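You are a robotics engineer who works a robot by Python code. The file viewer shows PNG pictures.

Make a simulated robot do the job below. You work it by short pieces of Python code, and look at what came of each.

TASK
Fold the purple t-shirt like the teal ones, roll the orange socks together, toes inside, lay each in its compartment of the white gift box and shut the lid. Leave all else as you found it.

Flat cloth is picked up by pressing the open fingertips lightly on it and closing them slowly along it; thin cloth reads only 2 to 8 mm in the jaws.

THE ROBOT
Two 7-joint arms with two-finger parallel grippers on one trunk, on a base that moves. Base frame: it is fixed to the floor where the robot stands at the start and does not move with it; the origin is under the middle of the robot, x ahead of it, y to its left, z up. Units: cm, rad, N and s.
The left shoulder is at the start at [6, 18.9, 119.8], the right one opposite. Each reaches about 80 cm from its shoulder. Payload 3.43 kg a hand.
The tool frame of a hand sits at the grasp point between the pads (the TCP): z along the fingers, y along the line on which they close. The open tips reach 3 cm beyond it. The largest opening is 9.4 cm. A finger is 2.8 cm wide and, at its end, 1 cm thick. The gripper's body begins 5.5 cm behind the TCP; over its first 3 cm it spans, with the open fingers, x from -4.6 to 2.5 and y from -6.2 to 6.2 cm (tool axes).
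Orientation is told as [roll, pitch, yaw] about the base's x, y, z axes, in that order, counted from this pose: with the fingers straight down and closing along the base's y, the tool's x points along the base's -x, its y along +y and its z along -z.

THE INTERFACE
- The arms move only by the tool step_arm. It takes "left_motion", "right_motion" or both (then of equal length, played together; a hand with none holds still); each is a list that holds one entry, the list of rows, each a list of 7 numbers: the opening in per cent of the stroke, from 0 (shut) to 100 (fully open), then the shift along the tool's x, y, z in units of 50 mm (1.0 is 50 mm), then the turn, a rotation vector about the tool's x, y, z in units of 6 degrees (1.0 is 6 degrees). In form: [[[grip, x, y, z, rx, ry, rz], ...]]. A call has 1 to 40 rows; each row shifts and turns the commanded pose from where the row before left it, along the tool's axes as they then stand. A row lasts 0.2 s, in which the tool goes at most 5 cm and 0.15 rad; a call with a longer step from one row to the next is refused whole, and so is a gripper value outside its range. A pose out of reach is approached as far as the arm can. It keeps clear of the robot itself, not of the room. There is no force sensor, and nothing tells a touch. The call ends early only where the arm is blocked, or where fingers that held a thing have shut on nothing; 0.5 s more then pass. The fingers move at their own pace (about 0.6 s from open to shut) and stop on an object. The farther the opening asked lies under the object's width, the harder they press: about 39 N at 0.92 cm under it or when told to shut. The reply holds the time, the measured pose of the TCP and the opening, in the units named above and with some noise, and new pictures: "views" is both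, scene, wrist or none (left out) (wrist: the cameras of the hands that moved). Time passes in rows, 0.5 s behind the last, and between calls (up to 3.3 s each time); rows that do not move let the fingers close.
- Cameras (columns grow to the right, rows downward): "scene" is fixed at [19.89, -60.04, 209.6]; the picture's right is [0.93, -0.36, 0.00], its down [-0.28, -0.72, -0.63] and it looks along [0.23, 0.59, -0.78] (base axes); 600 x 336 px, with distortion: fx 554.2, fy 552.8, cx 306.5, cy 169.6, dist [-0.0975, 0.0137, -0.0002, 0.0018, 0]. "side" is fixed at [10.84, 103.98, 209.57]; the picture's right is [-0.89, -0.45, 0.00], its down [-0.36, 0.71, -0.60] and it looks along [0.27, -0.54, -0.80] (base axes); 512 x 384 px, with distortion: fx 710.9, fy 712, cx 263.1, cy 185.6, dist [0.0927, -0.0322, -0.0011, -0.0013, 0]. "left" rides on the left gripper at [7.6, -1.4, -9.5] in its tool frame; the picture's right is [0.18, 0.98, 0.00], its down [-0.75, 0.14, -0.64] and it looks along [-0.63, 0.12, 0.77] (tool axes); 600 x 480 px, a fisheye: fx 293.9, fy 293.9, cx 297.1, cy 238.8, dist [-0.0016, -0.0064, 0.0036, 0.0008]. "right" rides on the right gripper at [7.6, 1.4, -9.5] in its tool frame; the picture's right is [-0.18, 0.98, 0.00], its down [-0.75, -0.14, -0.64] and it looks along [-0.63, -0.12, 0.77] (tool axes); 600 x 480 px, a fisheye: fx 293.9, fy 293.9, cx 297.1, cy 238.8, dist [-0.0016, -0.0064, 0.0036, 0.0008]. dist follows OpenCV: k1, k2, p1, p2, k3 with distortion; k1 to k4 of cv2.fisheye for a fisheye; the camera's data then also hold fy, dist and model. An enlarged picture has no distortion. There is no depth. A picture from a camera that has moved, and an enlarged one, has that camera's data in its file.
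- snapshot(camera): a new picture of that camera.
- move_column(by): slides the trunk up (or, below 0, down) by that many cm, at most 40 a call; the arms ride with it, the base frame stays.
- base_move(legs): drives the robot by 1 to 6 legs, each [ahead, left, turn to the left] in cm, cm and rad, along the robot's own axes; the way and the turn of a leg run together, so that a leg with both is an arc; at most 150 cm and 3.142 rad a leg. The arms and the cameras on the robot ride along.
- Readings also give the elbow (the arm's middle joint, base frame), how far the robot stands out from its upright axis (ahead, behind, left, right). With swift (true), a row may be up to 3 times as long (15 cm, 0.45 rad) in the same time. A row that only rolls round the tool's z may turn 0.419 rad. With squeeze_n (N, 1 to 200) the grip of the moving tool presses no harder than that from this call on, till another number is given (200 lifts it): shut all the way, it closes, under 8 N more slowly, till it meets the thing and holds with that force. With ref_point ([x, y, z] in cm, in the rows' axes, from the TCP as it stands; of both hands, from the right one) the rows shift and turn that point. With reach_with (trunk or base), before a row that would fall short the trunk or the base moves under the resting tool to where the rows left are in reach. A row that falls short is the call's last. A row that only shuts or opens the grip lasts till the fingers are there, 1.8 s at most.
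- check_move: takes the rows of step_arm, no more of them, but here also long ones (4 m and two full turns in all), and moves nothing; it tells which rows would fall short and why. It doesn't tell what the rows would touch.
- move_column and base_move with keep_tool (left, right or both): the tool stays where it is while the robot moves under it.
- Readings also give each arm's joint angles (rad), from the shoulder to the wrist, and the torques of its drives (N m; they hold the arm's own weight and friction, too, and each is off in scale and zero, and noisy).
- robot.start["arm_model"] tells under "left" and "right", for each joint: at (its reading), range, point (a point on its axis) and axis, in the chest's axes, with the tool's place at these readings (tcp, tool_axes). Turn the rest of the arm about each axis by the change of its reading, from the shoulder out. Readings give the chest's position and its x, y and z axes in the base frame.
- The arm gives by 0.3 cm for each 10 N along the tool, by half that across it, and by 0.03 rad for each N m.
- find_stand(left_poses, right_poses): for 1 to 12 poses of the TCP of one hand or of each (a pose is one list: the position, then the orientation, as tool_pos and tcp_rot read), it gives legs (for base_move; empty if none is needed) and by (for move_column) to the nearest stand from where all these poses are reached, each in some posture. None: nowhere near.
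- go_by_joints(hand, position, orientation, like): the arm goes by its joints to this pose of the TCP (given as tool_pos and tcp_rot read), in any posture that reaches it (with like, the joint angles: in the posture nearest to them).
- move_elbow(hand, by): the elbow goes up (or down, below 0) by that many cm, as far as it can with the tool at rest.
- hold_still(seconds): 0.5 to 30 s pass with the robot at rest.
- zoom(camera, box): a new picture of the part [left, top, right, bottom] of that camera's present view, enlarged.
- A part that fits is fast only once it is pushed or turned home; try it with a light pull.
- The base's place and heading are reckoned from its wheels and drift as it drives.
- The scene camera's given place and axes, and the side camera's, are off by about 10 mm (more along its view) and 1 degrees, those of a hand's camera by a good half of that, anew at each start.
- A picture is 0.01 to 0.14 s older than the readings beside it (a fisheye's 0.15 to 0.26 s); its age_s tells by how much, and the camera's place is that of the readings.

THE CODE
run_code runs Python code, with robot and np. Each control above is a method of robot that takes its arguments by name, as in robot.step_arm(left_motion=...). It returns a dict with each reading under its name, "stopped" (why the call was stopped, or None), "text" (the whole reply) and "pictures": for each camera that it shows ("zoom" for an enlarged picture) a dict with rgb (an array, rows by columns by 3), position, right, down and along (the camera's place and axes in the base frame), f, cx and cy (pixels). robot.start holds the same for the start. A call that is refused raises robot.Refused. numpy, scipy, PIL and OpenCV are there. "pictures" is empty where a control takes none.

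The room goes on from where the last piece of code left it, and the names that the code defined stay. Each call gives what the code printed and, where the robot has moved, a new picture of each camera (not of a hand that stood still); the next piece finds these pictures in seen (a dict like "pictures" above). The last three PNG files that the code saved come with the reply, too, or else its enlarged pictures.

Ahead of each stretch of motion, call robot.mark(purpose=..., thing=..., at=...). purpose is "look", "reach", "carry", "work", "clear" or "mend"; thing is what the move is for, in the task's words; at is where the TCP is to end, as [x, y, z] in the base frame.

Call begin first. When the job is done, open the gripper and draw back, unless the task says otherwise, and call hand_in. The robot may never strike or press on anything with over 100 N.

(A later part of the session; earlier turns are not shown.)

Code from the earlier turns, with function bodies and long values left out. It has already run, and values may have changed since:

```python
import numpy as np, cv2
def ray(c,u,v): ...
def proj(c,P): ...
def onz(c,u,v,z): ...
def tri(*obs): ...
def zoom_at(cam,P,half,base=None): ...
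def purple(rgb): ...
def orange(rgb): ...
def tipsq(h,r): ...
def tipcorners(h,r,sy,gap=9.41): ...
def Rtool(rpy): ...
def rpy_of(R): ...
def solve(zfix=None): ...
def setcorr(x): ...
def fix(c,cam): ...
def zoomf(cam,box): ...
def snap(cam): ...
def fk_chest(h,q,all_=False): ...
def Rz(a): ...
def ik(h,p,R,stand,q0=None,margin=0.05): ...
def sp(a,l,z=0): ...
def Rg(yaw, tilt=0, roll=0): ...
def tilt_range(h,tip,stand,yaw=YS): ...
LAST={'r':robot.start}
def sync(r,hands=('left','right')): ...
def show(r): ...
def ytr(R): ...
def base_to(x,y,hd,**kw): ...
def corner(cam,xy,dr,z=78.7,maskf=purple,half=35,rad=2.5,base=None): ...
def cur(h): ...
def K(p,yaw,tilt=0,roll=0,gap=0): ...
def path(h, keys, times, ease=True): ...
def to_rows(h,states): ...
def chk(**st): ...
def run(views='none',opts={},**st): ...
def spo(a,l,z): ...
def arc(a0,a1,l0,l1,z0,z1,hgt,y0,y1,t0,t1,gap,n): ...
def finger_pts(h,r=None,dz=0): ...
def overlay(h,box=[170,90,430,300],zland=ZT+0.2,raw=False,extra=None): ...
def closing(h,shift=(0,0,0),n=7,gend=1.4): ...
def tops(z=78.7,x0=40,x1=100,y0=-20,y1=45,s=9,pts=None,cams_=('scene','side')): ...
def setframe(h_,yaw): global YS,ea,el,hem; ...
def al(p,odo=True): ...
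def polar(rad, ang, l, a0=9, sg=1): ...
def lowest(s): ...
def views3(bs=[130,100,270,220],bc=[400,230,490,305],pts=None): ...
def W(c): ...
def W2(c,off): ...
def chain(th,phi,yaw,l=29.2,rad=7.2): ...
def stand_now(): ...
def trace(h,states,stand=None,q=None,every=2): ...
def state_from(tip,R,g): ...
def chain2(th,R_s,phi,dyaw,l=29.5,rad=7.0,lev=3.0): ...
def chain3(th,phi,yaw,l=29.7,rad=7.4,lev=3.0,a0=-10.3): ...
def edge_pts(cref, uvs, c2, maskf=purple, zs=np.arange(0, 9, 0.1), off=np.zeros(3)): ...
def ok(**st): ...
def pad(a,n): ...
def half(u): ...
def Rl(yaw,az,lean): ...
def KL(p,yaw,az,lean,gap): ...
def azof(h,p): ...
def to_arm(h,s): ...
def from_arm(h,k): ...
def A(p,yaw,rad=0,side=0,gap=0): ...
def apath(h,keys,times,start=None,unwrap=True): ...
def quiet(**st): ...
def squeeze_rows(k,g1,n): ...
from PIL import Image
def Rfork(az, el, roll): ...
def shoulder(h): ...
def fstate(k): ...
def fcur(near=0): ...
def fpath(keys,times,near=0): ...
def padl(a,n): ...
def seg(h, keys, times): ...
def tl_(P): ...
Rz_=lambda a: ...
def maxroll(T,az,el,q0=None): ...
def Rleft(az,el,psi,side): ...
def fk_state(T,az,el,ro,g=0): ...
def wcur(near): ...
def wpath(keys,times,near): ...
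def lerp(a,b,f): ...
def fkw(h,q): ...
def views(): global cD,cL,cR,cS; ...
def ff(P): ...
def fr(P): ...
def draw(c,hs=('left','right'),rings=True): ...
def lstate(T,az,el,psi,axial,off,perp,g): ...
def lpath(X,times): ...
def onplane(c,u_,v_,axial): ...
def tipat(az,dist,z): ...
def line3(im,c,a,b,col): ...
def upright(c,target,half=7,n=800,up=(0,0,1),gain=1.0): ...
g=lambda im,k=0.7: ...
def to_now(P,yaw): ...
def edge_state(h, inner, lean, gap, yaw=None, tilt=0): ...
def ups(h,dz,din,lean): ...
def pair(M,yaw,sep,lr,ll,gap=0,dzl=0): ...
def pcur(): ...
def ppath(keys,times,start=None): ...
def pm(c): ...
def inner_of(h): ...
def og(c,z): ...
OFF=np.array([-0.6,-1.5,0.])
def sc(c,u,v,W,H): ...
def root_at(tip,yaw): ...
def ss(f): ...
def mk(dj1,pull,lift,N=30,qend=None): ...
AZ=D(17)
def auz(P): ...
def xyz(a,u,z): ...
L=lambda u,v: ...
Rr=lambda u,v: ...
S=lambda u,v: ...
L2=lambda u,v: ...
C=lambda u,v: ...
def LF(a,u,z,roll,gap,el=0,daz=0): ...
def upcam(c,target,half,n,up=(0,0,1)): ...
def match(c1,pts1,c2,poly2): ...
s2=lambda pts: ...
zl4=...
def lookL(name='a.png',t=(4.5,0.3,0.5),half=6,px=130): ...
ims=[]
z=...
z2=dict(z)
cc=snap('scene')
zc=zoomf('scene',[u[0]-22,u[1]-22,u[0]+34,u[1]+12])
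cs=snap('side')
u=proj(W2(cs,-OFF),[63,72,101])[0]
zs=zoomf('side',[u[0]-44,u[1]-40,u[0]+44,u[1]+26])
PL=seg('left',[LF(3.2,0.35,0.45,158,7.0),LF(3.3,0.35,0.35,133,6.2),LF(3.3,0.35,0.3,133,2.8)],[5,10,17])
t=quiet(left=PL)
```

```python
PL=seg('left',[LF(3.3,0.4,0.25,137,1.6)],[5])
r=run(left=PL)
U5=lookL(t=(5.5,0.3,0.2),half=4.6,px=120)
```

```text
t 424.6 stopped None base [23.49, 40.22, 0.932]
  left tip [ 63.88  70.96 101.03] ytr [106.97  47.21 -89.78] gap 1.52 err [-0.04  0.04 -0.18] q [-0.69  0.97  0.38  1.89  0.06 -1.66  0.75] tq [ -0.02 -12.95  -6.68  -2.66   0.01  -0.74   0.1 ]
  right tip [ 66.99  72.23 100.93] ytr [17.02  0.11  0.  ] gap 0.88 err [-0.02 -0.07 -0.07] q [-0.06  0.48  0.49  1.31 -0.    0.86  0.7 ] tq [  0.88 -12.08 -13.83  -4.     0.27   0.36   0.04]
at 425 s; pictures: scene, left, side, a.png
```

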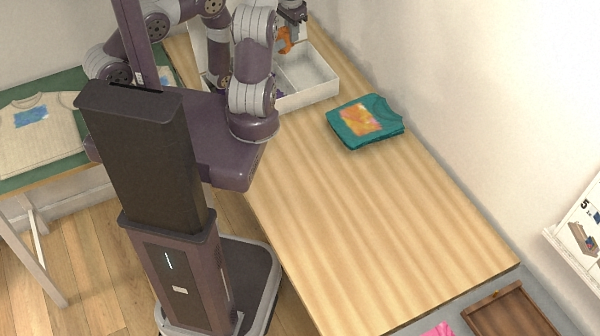

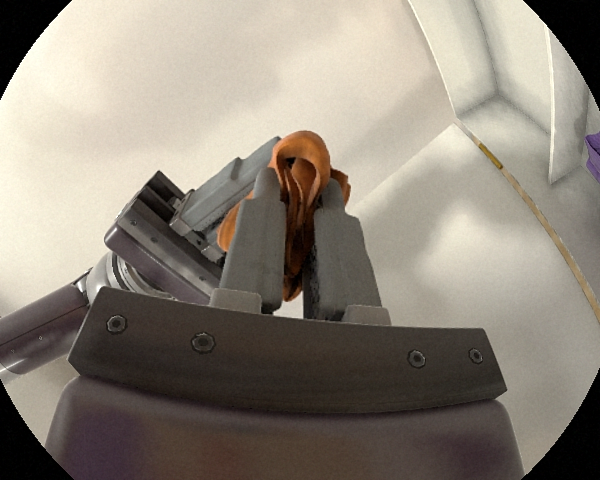

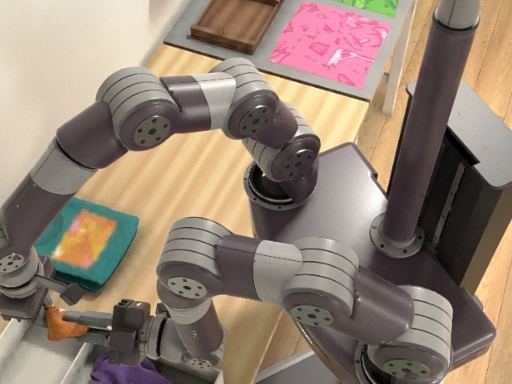

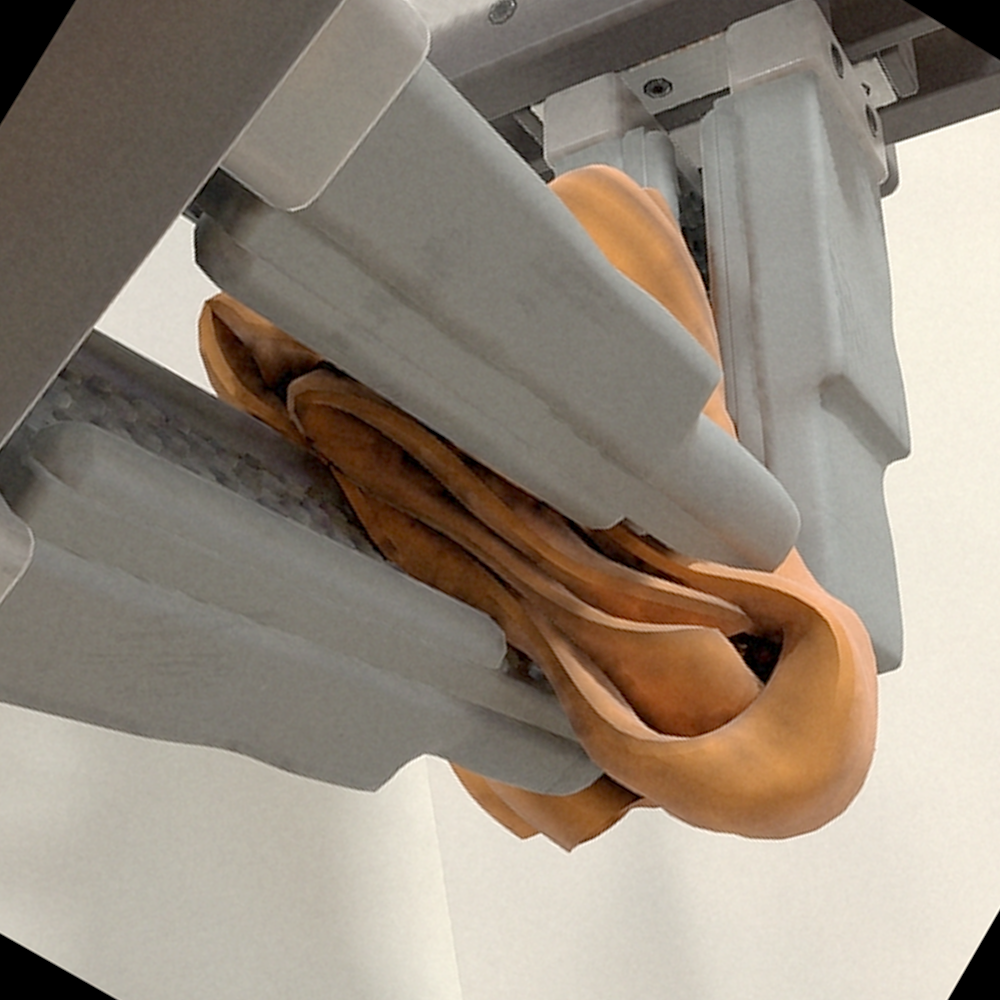

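```python
PL=seg('left',[LF(3.3,0.42,0.28,137,0.0)],[2]);PL=padl(PL,4)
r=run(left=PL)
s=cur('right');k=s.copy();k[6]=8.0;k[2]+=0.15
PR=path('right',[k],[6])
r=run(right=PR)
U5=lookL(t=(2.5,0.3,0.8),half=7.5,px=170)
zr=zoomf('right',[120,0,480,320]);Image.fromarray(g(zr['rgb'],0.9)).resize((900,800),Image.BICUBIC).save('b.png')
cs=snap('side');u=proj(W2(cs,-OFF),[65,72,101])[0]
zs=zoomf('side',[u[0]-44,u[1]-36,u[0]+44,u[1]+30]);Image.fromarray(g(zs['rgb'],0.9)).resize((1024,768),Image.BICUBIC).save('c.png')
```

```text
t 428.3 stopped None base [23.49, 40.22, 0.932]
  left tip [ 63.86  70.94 101.12] ytr [106.97  47.21 -90.01] gap 0.99 err [-0.07  0.04 -0.13] q [-0.69  0.96  0.38  1.89  0.05 -1.67  0.75] tq [  0.36 -12.47  -6.4   -2.28   0.14  -0.57   0.09]
  right tip [ 66.98  72.24 100.92] ytr [16.9   0.11  0.  ] gap 0.88 err [-0.03 -0.06 -0.08] q [-0.06  0.48  0.49  1.31 -0.    0.86  0.7 ] tq [  1.19 -12.38 -14.3   -3.98   0.21   0.45   0.  ]
t 430.5 stopped None base [23.49, 40.22, 0.932]
  left tip [ 63.85  70.97 101.07] ytr [106.91  47.21 -89.78] gap 0.98 err [-0.08  0.07 -0.17] q [-0.69  0.96  0.38  1.89  0.05 -1.66  0.75] tq [ -0.61 -13.3   -7.48  -3.15  -0.08  -1.2    0.12]
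  right tip [ 66.89  72.25 101.16] ytr [16.9  -0.11  0.  ] gap 7.97 err [-0.1  -0.05  0.01] q [-0.06  0.48  0.48  1.31  0.    0.87  0.7 ] tq [  0.05 -11.69 -12.9   -3.64   0.25   0.06   0.02]
at 431 s; pictures: scene, right, left, side, a.png, b.png, c.png
```

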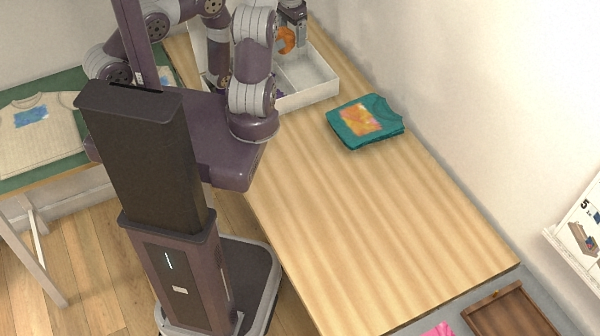

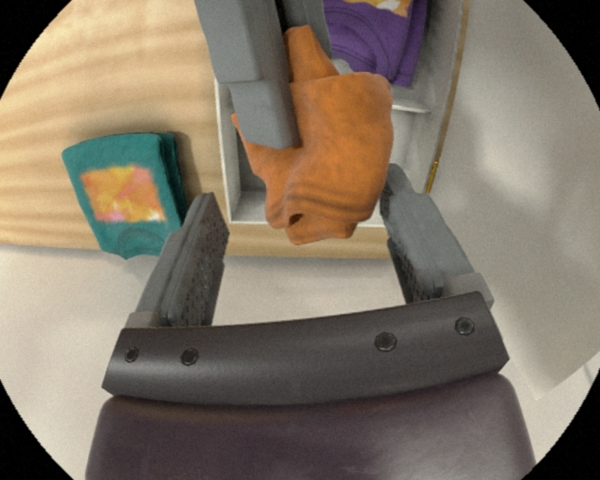

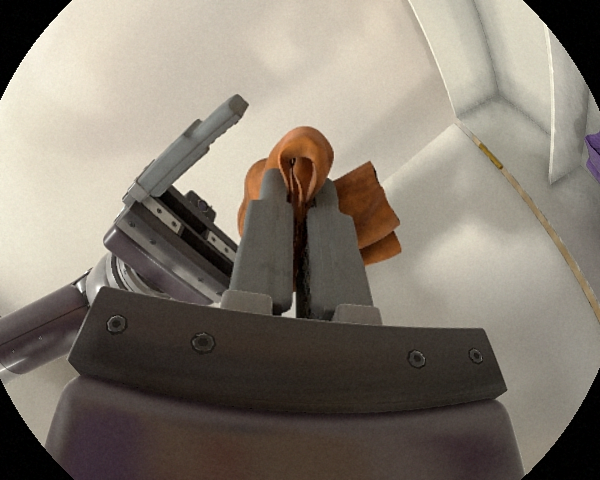

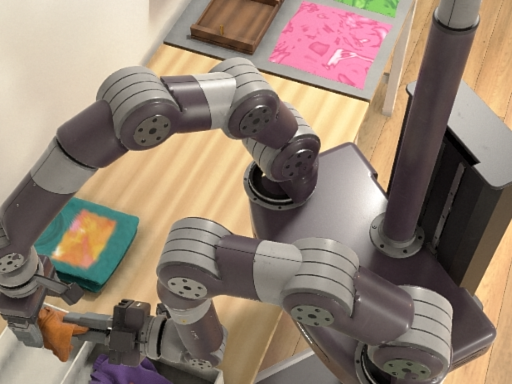

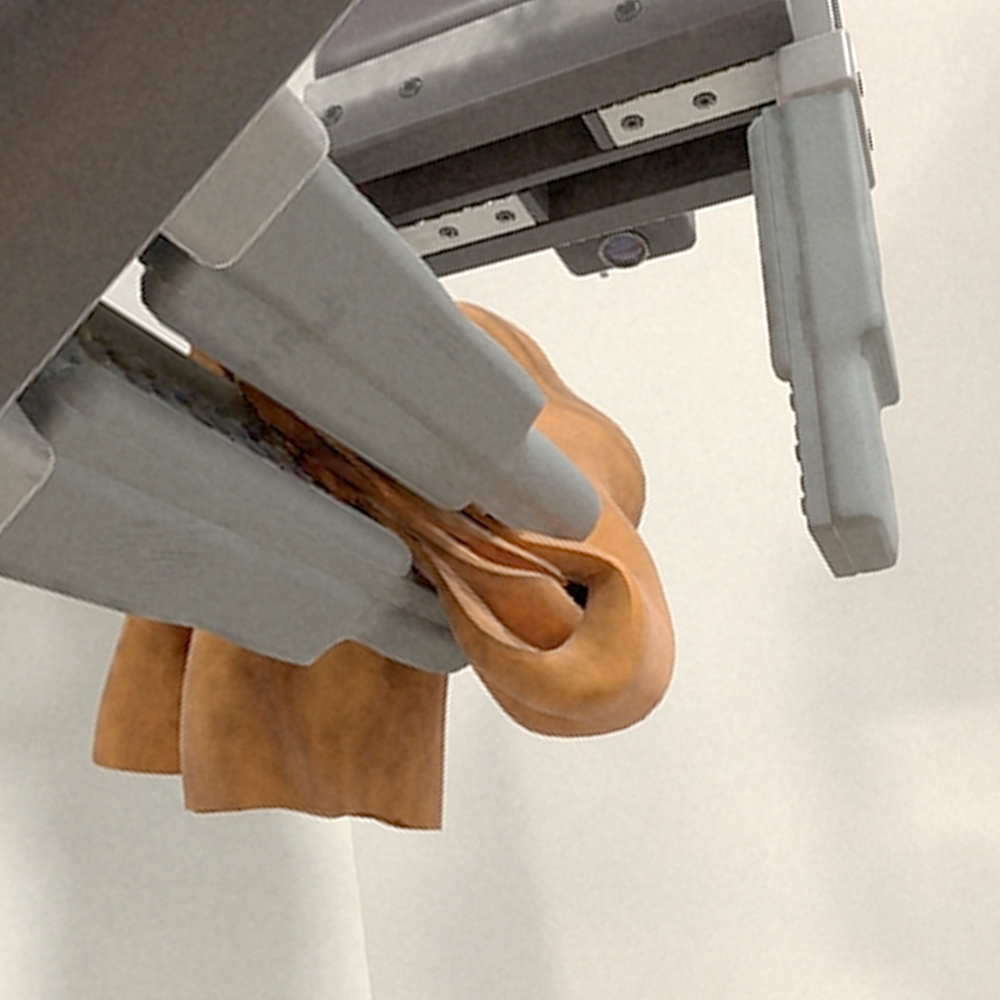

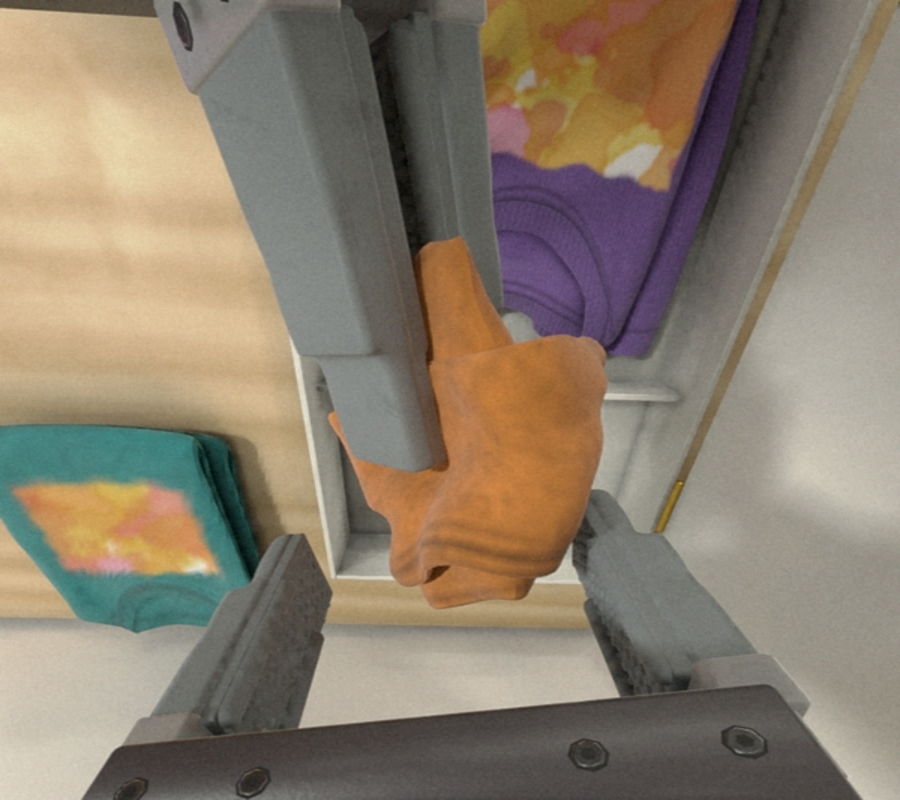

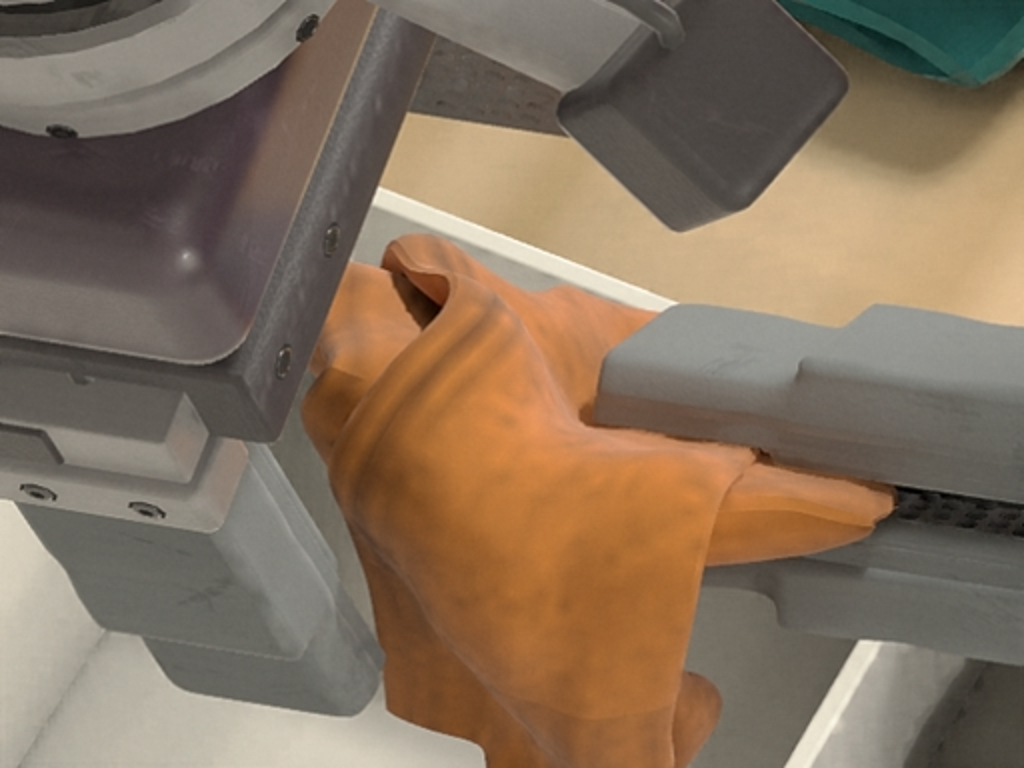

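```python
cs=snap('side');u=proj(W2(cs,-OFF),[64,73,99])[0];print(u)
zs=zoomf('side',[u[0]-44,u[1]-36,u[0]+44,u[1]+30]);Image.fromarray(g(zs['rgb'],0.8)).resize((1024,768),Image.BICUBIC).save('c.png');Zs=W2(zs,-OFF)
cc=snap('scene');u=proj(W2(cc,-OFF),[65,72,100])[0]
zc=zoomf('scene',[u[0]-28,u[1]-18,u[0]+28,u[1]+14]);Image.fromarray(g(zc['rgb'],0.8)).resize((1200,686),Image.BICUBIC).save('b.png');Zc=W2(zc,-OFF)
```

```text
[ 59.43 335.68]
at 431 s; pictures: c.png, b.png
```

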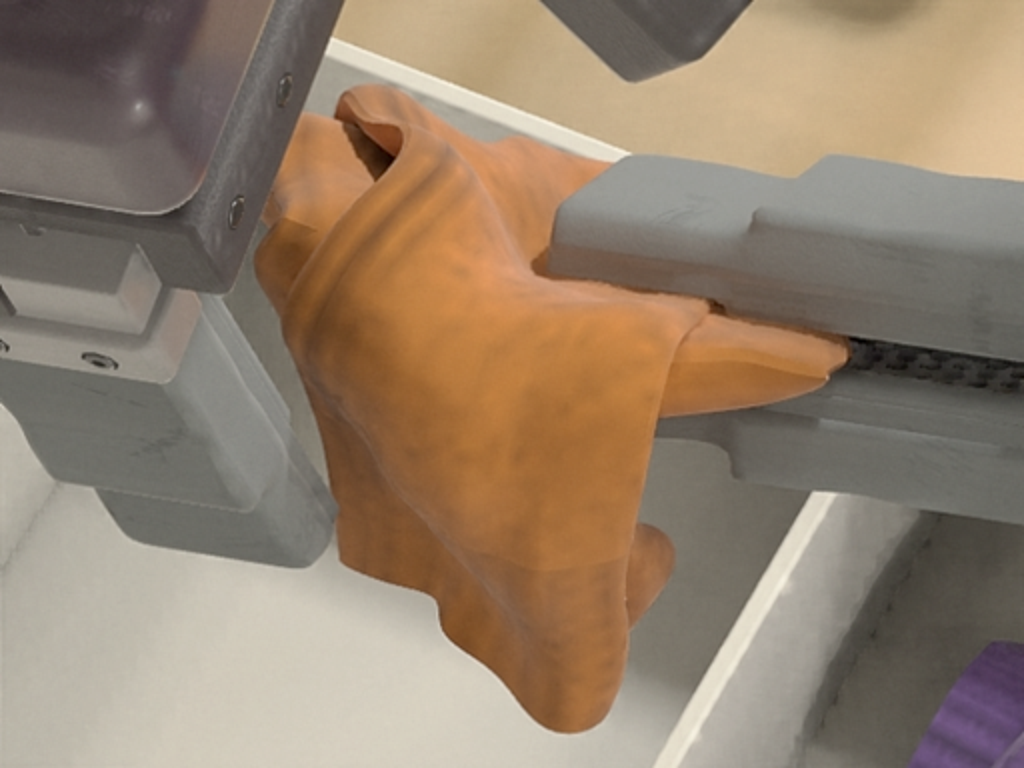

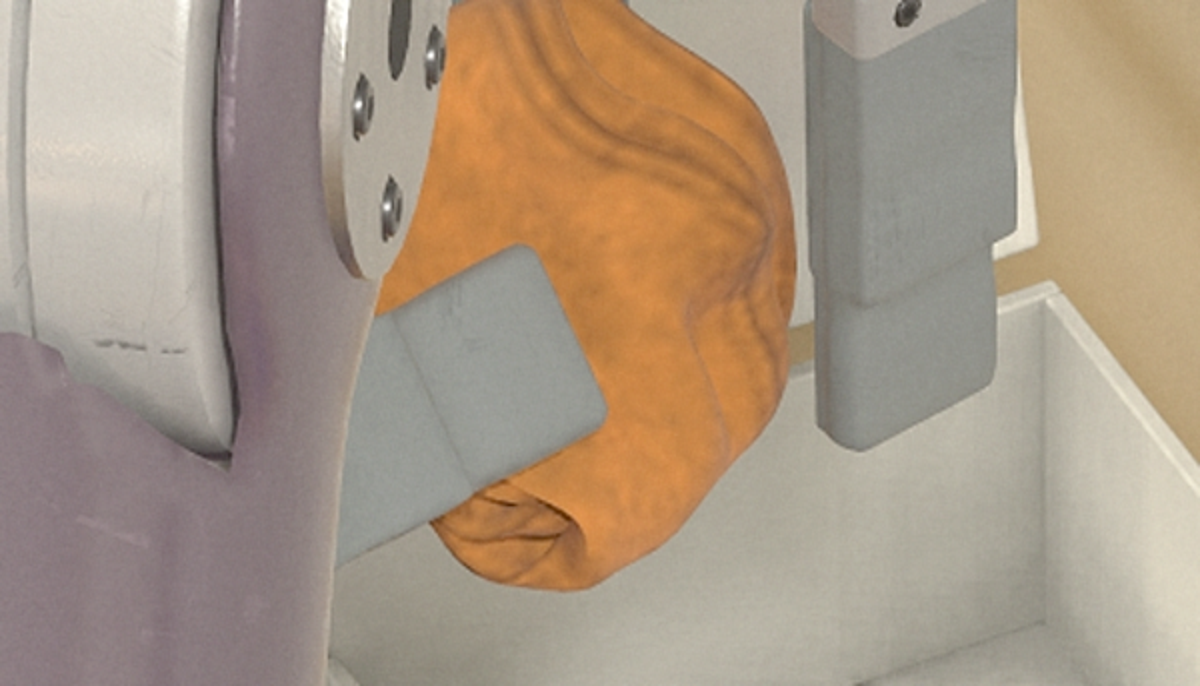

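```python
S=lambda u,v:(Zs,*sc(zs,u,v,1024,768))
Rr=lambda u,v:(zr,*sc(zr,u,v,900,800))
C=lambda u,v:(Zc,*sc(zc,u,v,1200,686))
for n,obs in [('far corner',[(U5,441,828),S(341,560)]),('root corner 1',[(U5,97,765),S(590,730)]),('root corner 2',[(U5,188,808),S(672,560)]),('root corner 1b',[(U5,97,765),S(672,560)]),('root corner 2b',[(U5,188,808),S(590,730)]),
 ('fold1 tip',[(U5,192,350),S(848,345),Rr(440,240)]),('outer root edge',[S(712,305),Rr(432,362)]),('top far',[S(350,92),Rr(400,580)]),('far B',[S(258,255),Rr(520,595)]),('bulb',[(U5,625,600),C(582,540)])]:
    P,e=tri(*obs);print(n,auz(P)[0],np.round(e,2))
```

```text
far corner [-0.26 -2.63 -4.02] [0.57 0.57]
root corner 1 [ 4.63 -5.16 -3.13] [0.21 0.21]
root corner 2 [ 5.03 -2.64 -3.61] [0.17 0.17]
root corner 1b [ 5.57 -3.21 -2.95] [0.55 0.55]
root corner 2b [ 4.03 -4.5  -3.89] [0.65 0.65]
fold1 tip [ 7.97 -1.13  1.13] [0.23 0.28 0.4 ]
outer root edge [ 6.07 -0.9   1.79] [0.08 0.08]
top far [0.26 1.14 2.34] [0. 0.]
far B [ 0.53 -2.1   4.04] [0.09 0.09]
bulb [ 4.36  2.43 -1.21] [0.39 0.39]
at 431 s; pictures: none, as the robot has not moved
```

```python
def RT(a,u,z,gap,yaw=None): return list(xyz(a,u,z))+[AZ if yaw is None else yaw,0,0,gap]
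def lroll(r0,r1,n,a=3.3,u=0.42,z=0.28,gap=0.0):
    t=np.arange(1,n+1)/n;f=0.7*t+0.3*ss(t)
    return [LF(a,u,z,r0+(r1-r0)*k,gap) for k in f]
PL=lroll(137,262,18)
PR=path('right',[RT(1.0,0,-0.3,8.0),RT(1.3,-0.2,-1.3,7.6)],[8,18])
t=quiet(left=PL,right=PR);print(t)
robot.mark(purpose='mend',thing='orange socks',at=[float(v) for v in PL[-1][0]])
if 'every' in t:
    r=run(left=PL,right=PR)
    U5=lookL(t=(2.5,0.3,0.8),half=7.5,px=170)
    zr=zoomf('right',[120,0,480,320]);Image.fromarray(g(zr['rgb'],0.9)).resize((900,800),Image.BICUBIC).save('b.png')
    cc=snap('scene');u=proj(W2(cc,-OFF),[65,72,101])[0]
    zc=zoomf('scene',[u[0]-34,u[1]-24,u[0]+34,u[1]+14]);Image.fromarray(g(zc['rgb'],0.8)).resize((1200,670),Image.BICUBIC).save('c.png');Zc=W2(zc,-OFF)
```

```text
every row is in reach
t 434.7 stopped None base [23.49, 40.22, 0.932]
  left tip [ 63.83  70.91 101.08] ytr [-72.71   8.19  89.61] gap 0.94 err [-0.1   0.   -0.15] q [-0.69  0.99  0.35  1.91  0.06 -1.67 -1.42] tq [ -0.9  -13.35  -7.44  -2.93  -0.13  -1.11   0.01]
  right tip [65.55 72.07 99.77] ytr [16.9  -0.23  0.  ] gap 7.68 err [-0.1 -0.   0.1] q [-0.09  0.45  0.55  1.32  0.    0.82  0.72] tq [  0.31 -11.45 -13.09  -3.71   0.38   0.    -0.02]
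at 435 s; pictures: scene, right, left, side, a.png, b.png, c.png
```

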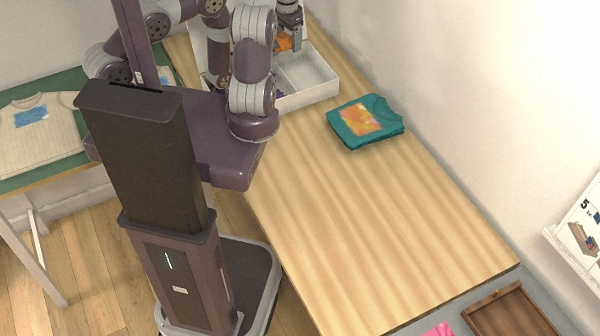

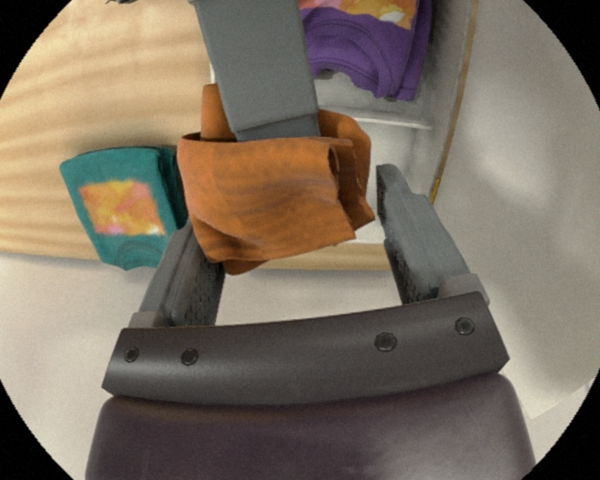

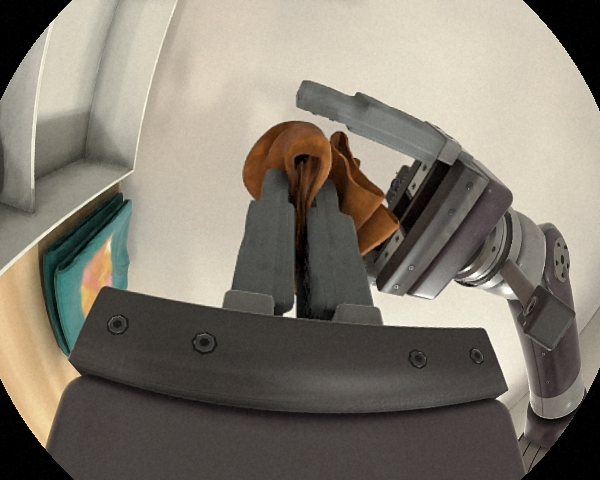

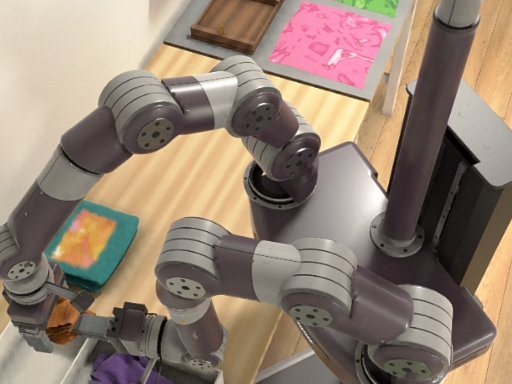

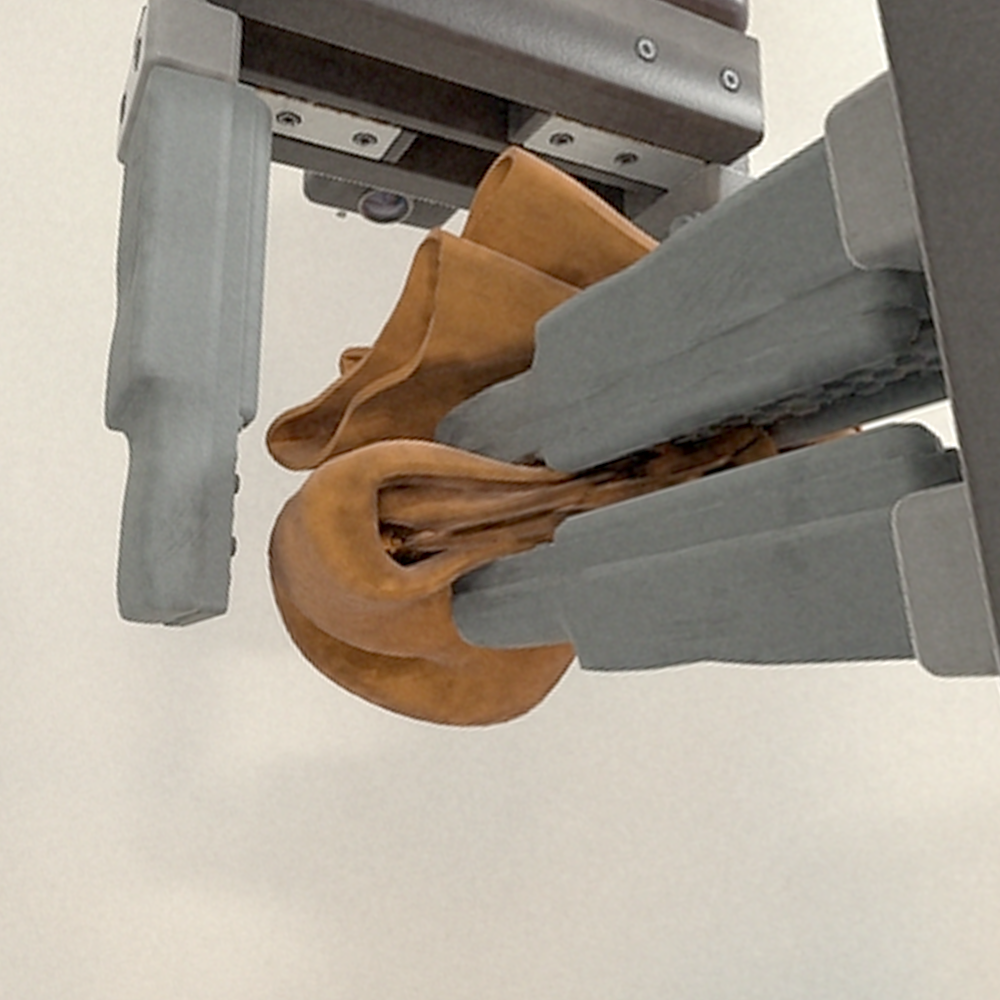

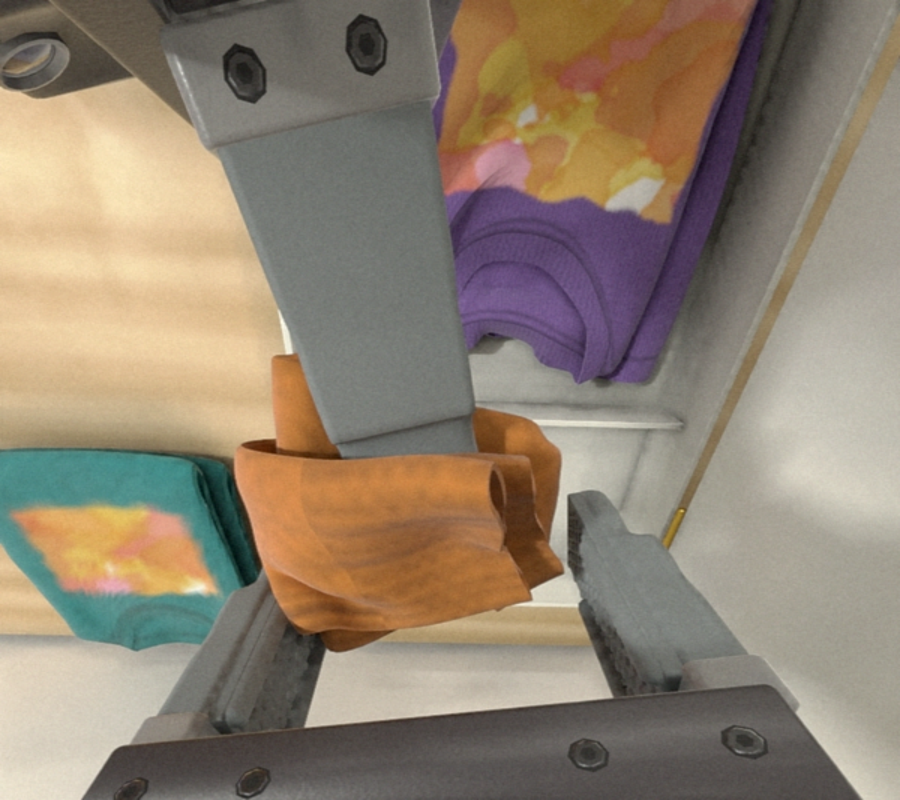

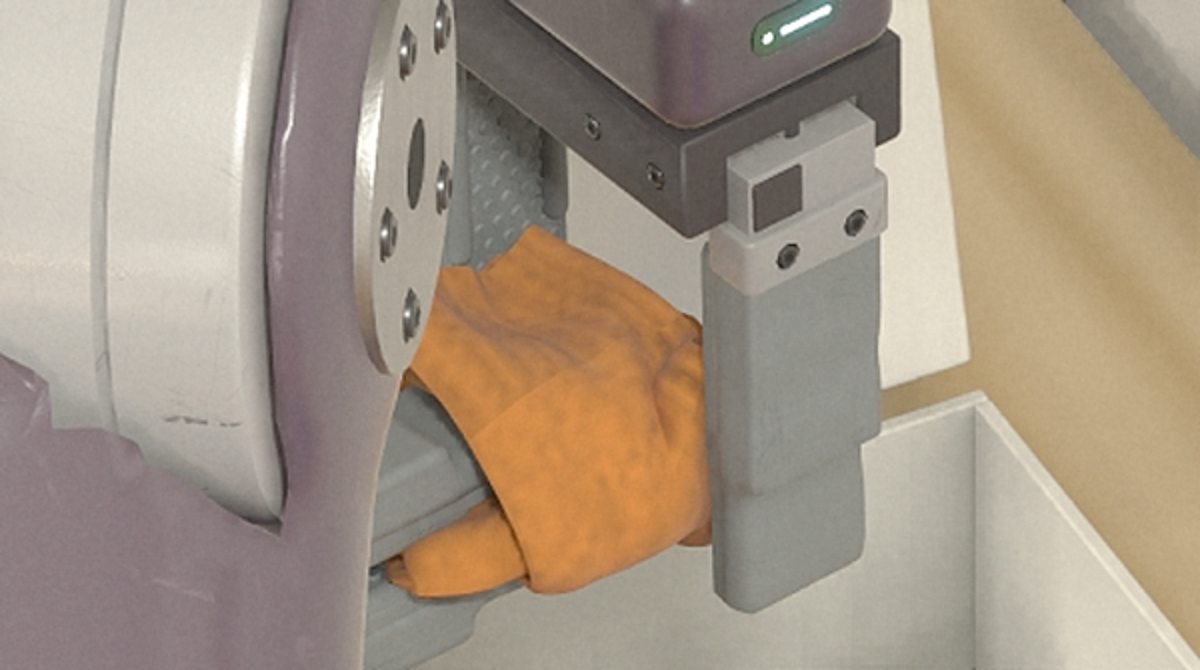

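```python
PL=padl(lroll(262,343,13),16)
PR=path('right',[RT(1.3,0.0,-1.6,7.6),RT(1.35,0.05,-2.6,6.4),RT(1.4,0.05,-3.4,4.6)],[6,12,16])
t=quiet(left=PL,right=PR);print(t)
if 'every' in t:
    r=run(left=PL,right=PR)
    U5=lookL(t=(2.5,0.3,0.8),half=7,px=170)
    zr=zoomf('right',[120,0,480,320]);Image.fromarray(g(zr['rgb'],0.9)).resize((900,800),Image.BICUBIC).save('b.png')
    cc=snap('scene');u=proj(W2(cc,-OFF),[65,72,101])[0]
    zc=zoomf('scene',[u[0]-34,u[1]-22,u[0]+34,u[1]+16]);Image.fromarray(g(zc['rgb'],0.8)).resize((1200,670),Image.BICUBIC).save('c.png');Zc=W2(zc,-OFF)
```

```text
every row is in reach
t 438.5 stopped None base [23.49, 40.22, 0.932]
  left tip [ 63.84  70.87 101.05] ytr [-73.4  -72.71  89.44] gap 0.91 err [-0.09 -0.03 -0.19] q [-0.69  0.98  0.37  1.89  0.06 -1.67 -2.83] tq [ -0.68 -13.38  -7.45  -3.03  -0.1   -1.22  -0.01]
  right tip [65.55 71.82 97.63] ytr [16.9  -0.11  0.  ] gap 4.78 err [-0.08  0.02  0.06] q [-0.08  0.48  0.57  1.32  0.    0.77  0.72] tq [  0.47 -11.17 -12.77  -3.58   0.3    0.07  -0.01]
at 440 s; pictures: scene, right, left, side, a.png, b.png, c.png
```

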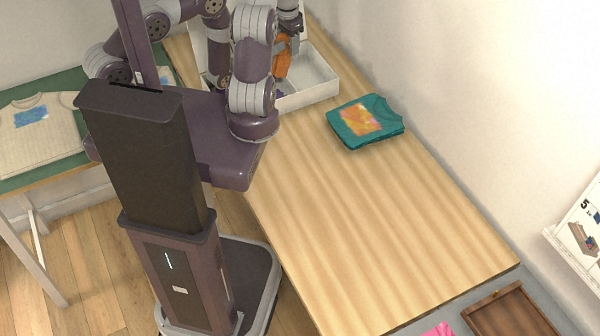

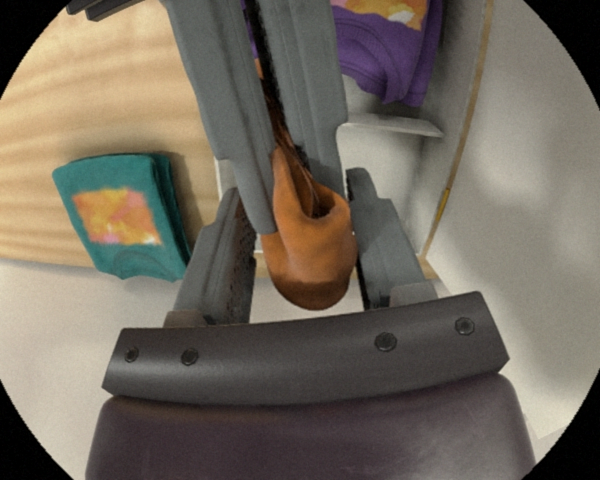

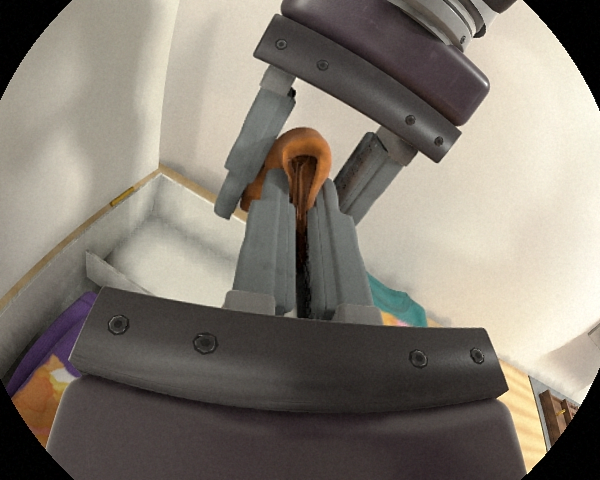

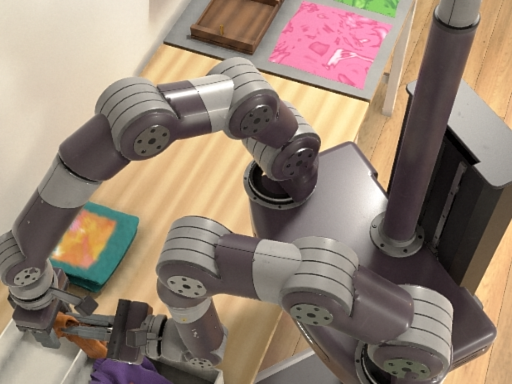

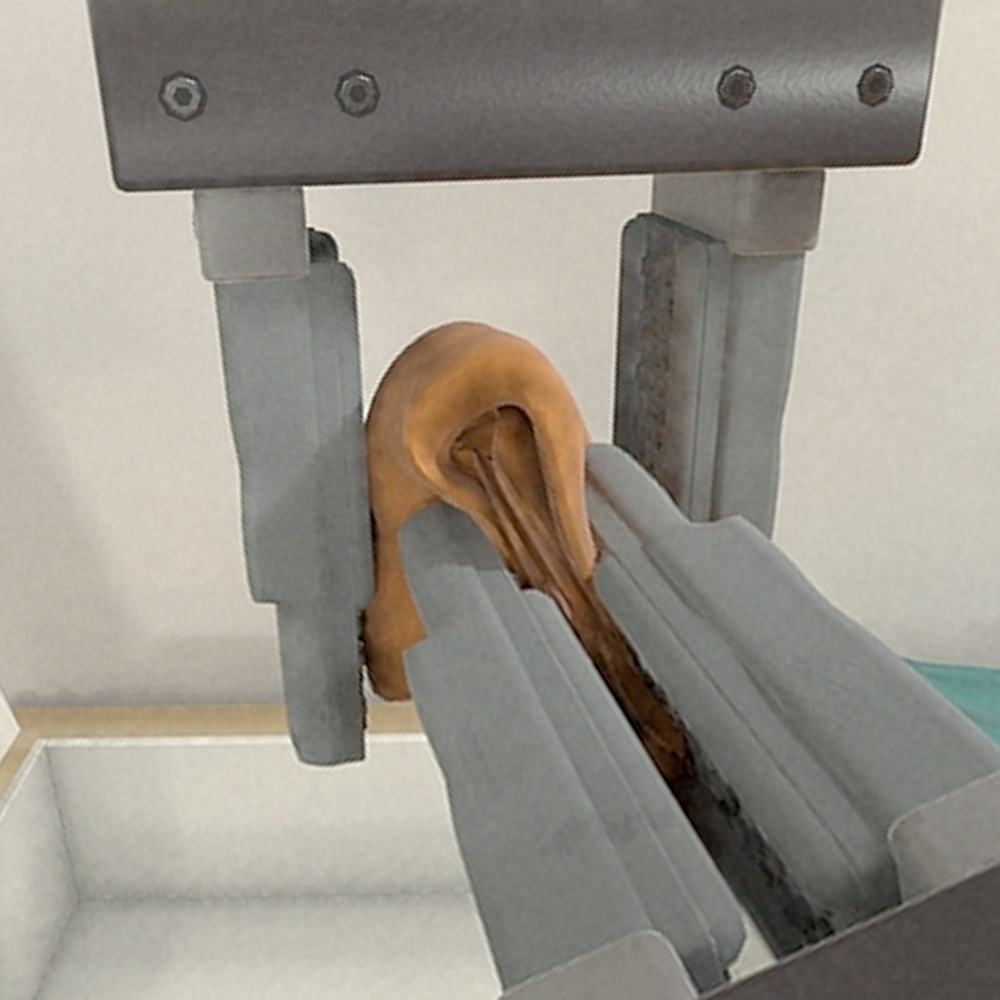

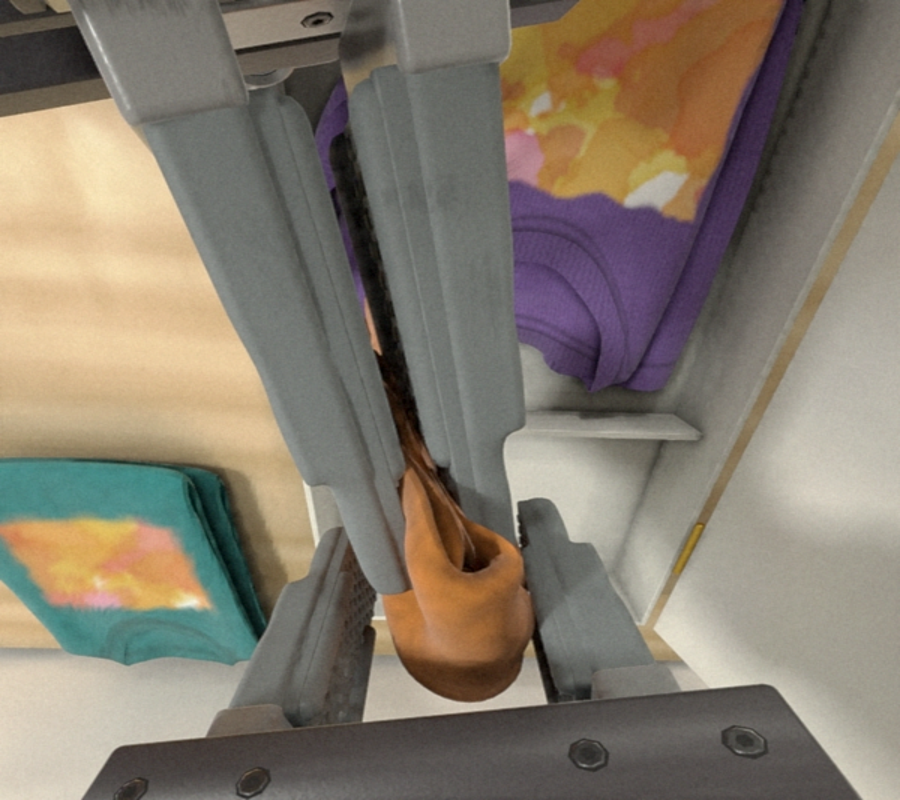

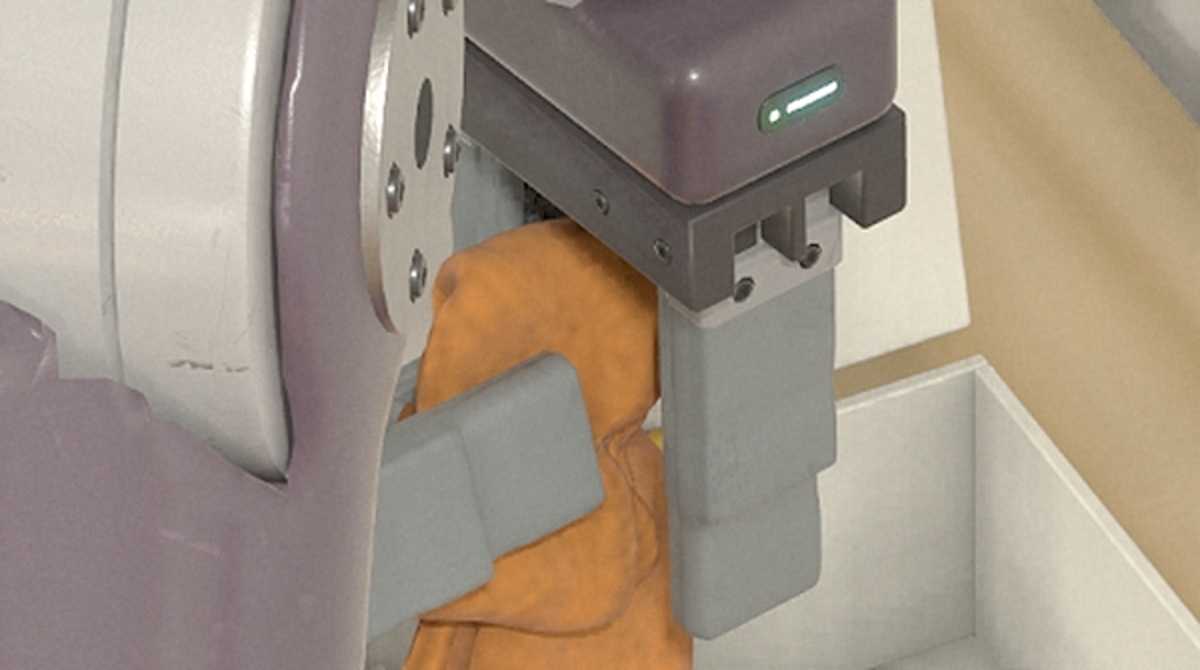

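```python
cc=snap('scene');u=proj(W2(cc,-OFF),[64,71,97])[0]
zc=zoomf('scene',[u[0]-38,u[1]-21,u[0]+38,u[1]+21]);Image.fromarray(g(zc['rgb'],0.8)).resize((1200,664),Image.BICUBIC).save('a.png');Zc=W2(zc,-OFF)
cs=snap('side');u=proj(W2(cs,-OFF),[63,72,97])[0];print(u)
zs=zoomf('side',[u[0]-44,u[1]-36,u[0]+44,u[1]+30]);Image.fromarray(g(zs['rgb'],0.8)).resize((1024,768),Image.BICUBIC).save('b.png');Zs=W2(zs,-OFF)
```

```text
[ 70.77 338.26]
at 440 s; pictures: a.png, b.png
```

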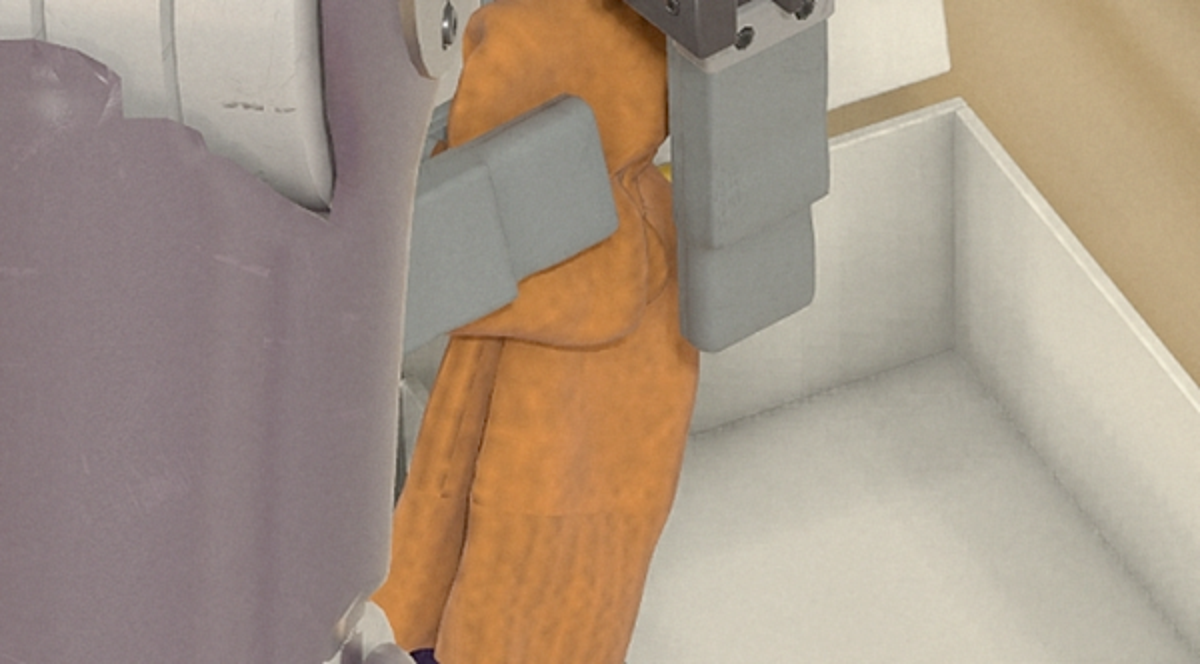

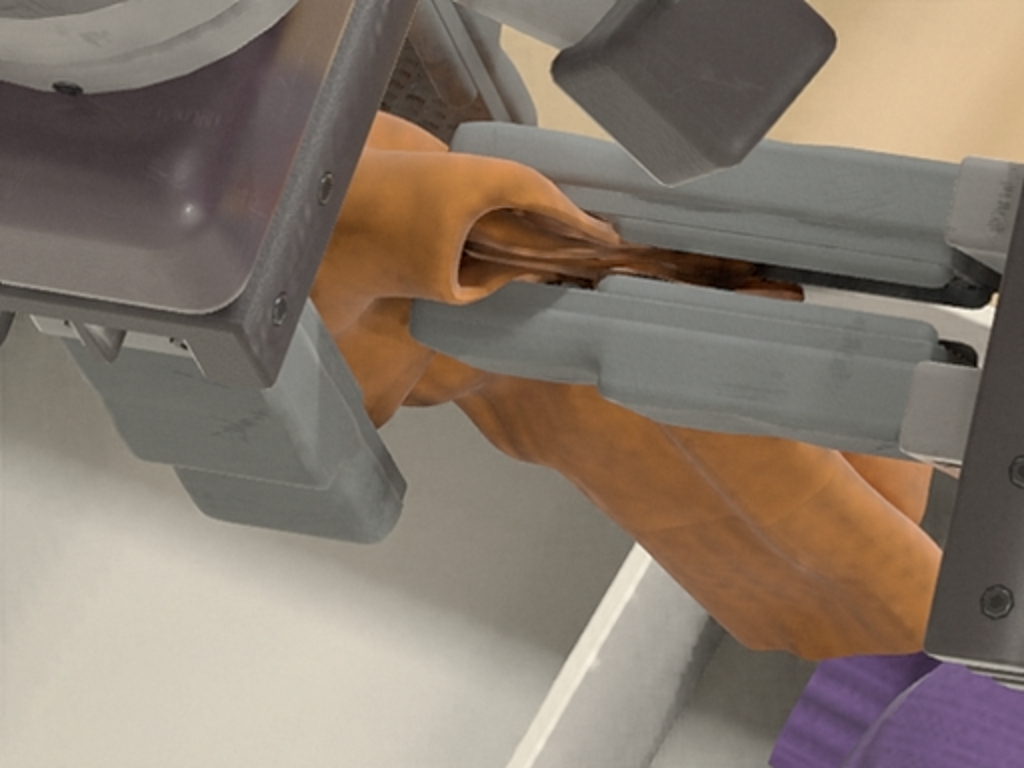

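```python
S=lambda u,v:(Zs,*sc(zs,u,v,1024,768))
C=lambda u,v:(Zc,*sc(zc,u,v,1200,664))
def lpt(x,y,z):
    r=LAST['r'];return np.array(r['left_tool_pos'])+Rtool(r['left_tcp_rot'])@np.array([x,y,z])
def rpt(x,y,z):
    r=LAST['r'];return np.array(r['right_tool_pos'])+Rtool(r['right_tcp_rot'])@np.array([x,y,z])
print('left tip top corners',auz(np.array([lpt(1.4,0.45,3),lpt(1.4,-0.45,3)])))
P,e=tri((zr,*sc(zr,408,590,900,800)),S(452,135));print('left tip seen',auz(P),e)
P,e=tri((zr,*sc(zr,408,590,900,800)),(U5,586,446));print('left tip seen',auz(P),e)
P,e=tri((zr,*sc(zr,522,502,900,800)),(U5,362,762));print('right -u pad tip root corner',auz(P),e,auz(rpt(1.4,2.39,3)))
P,e=tri(S(402,490),(U5,362,762));print(auz(P),e)
im=draw(zr);Image.fromarray(g(im,0.9)).resize((900,800),Image.BICUBIC).save('a.png')
im=draw(zl4 if False else zoomf('left',[200,60,420,260]));Image.fromarray(g(im,0.9)).resize((880,800),Image.BICUBIC).save('b.png')
```

```text
left tip top corners [[ 3.39  0.43  1.55]
 [ 3.39 -0.43  1.28]]
left tip seen [[4.05 0.24 2.71]] [0.1380029468660393, 0.13800294686604722]
left tip seen [[3.88 0.63 2.13]] [0.409654035276112, 0.4096540352761184]
right -u pad tip root corner [[ 3.04 -2.26 -2.75]] [0.3719051188563752, 0.3719051188563897] [[ 2.87 -2.38 -3.34]]
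[[ 2.63 -2.12 -3.43]] [0.3019557768788726, 0.3019557768788266]
at 440 s; pictures: a.png, b.png
```

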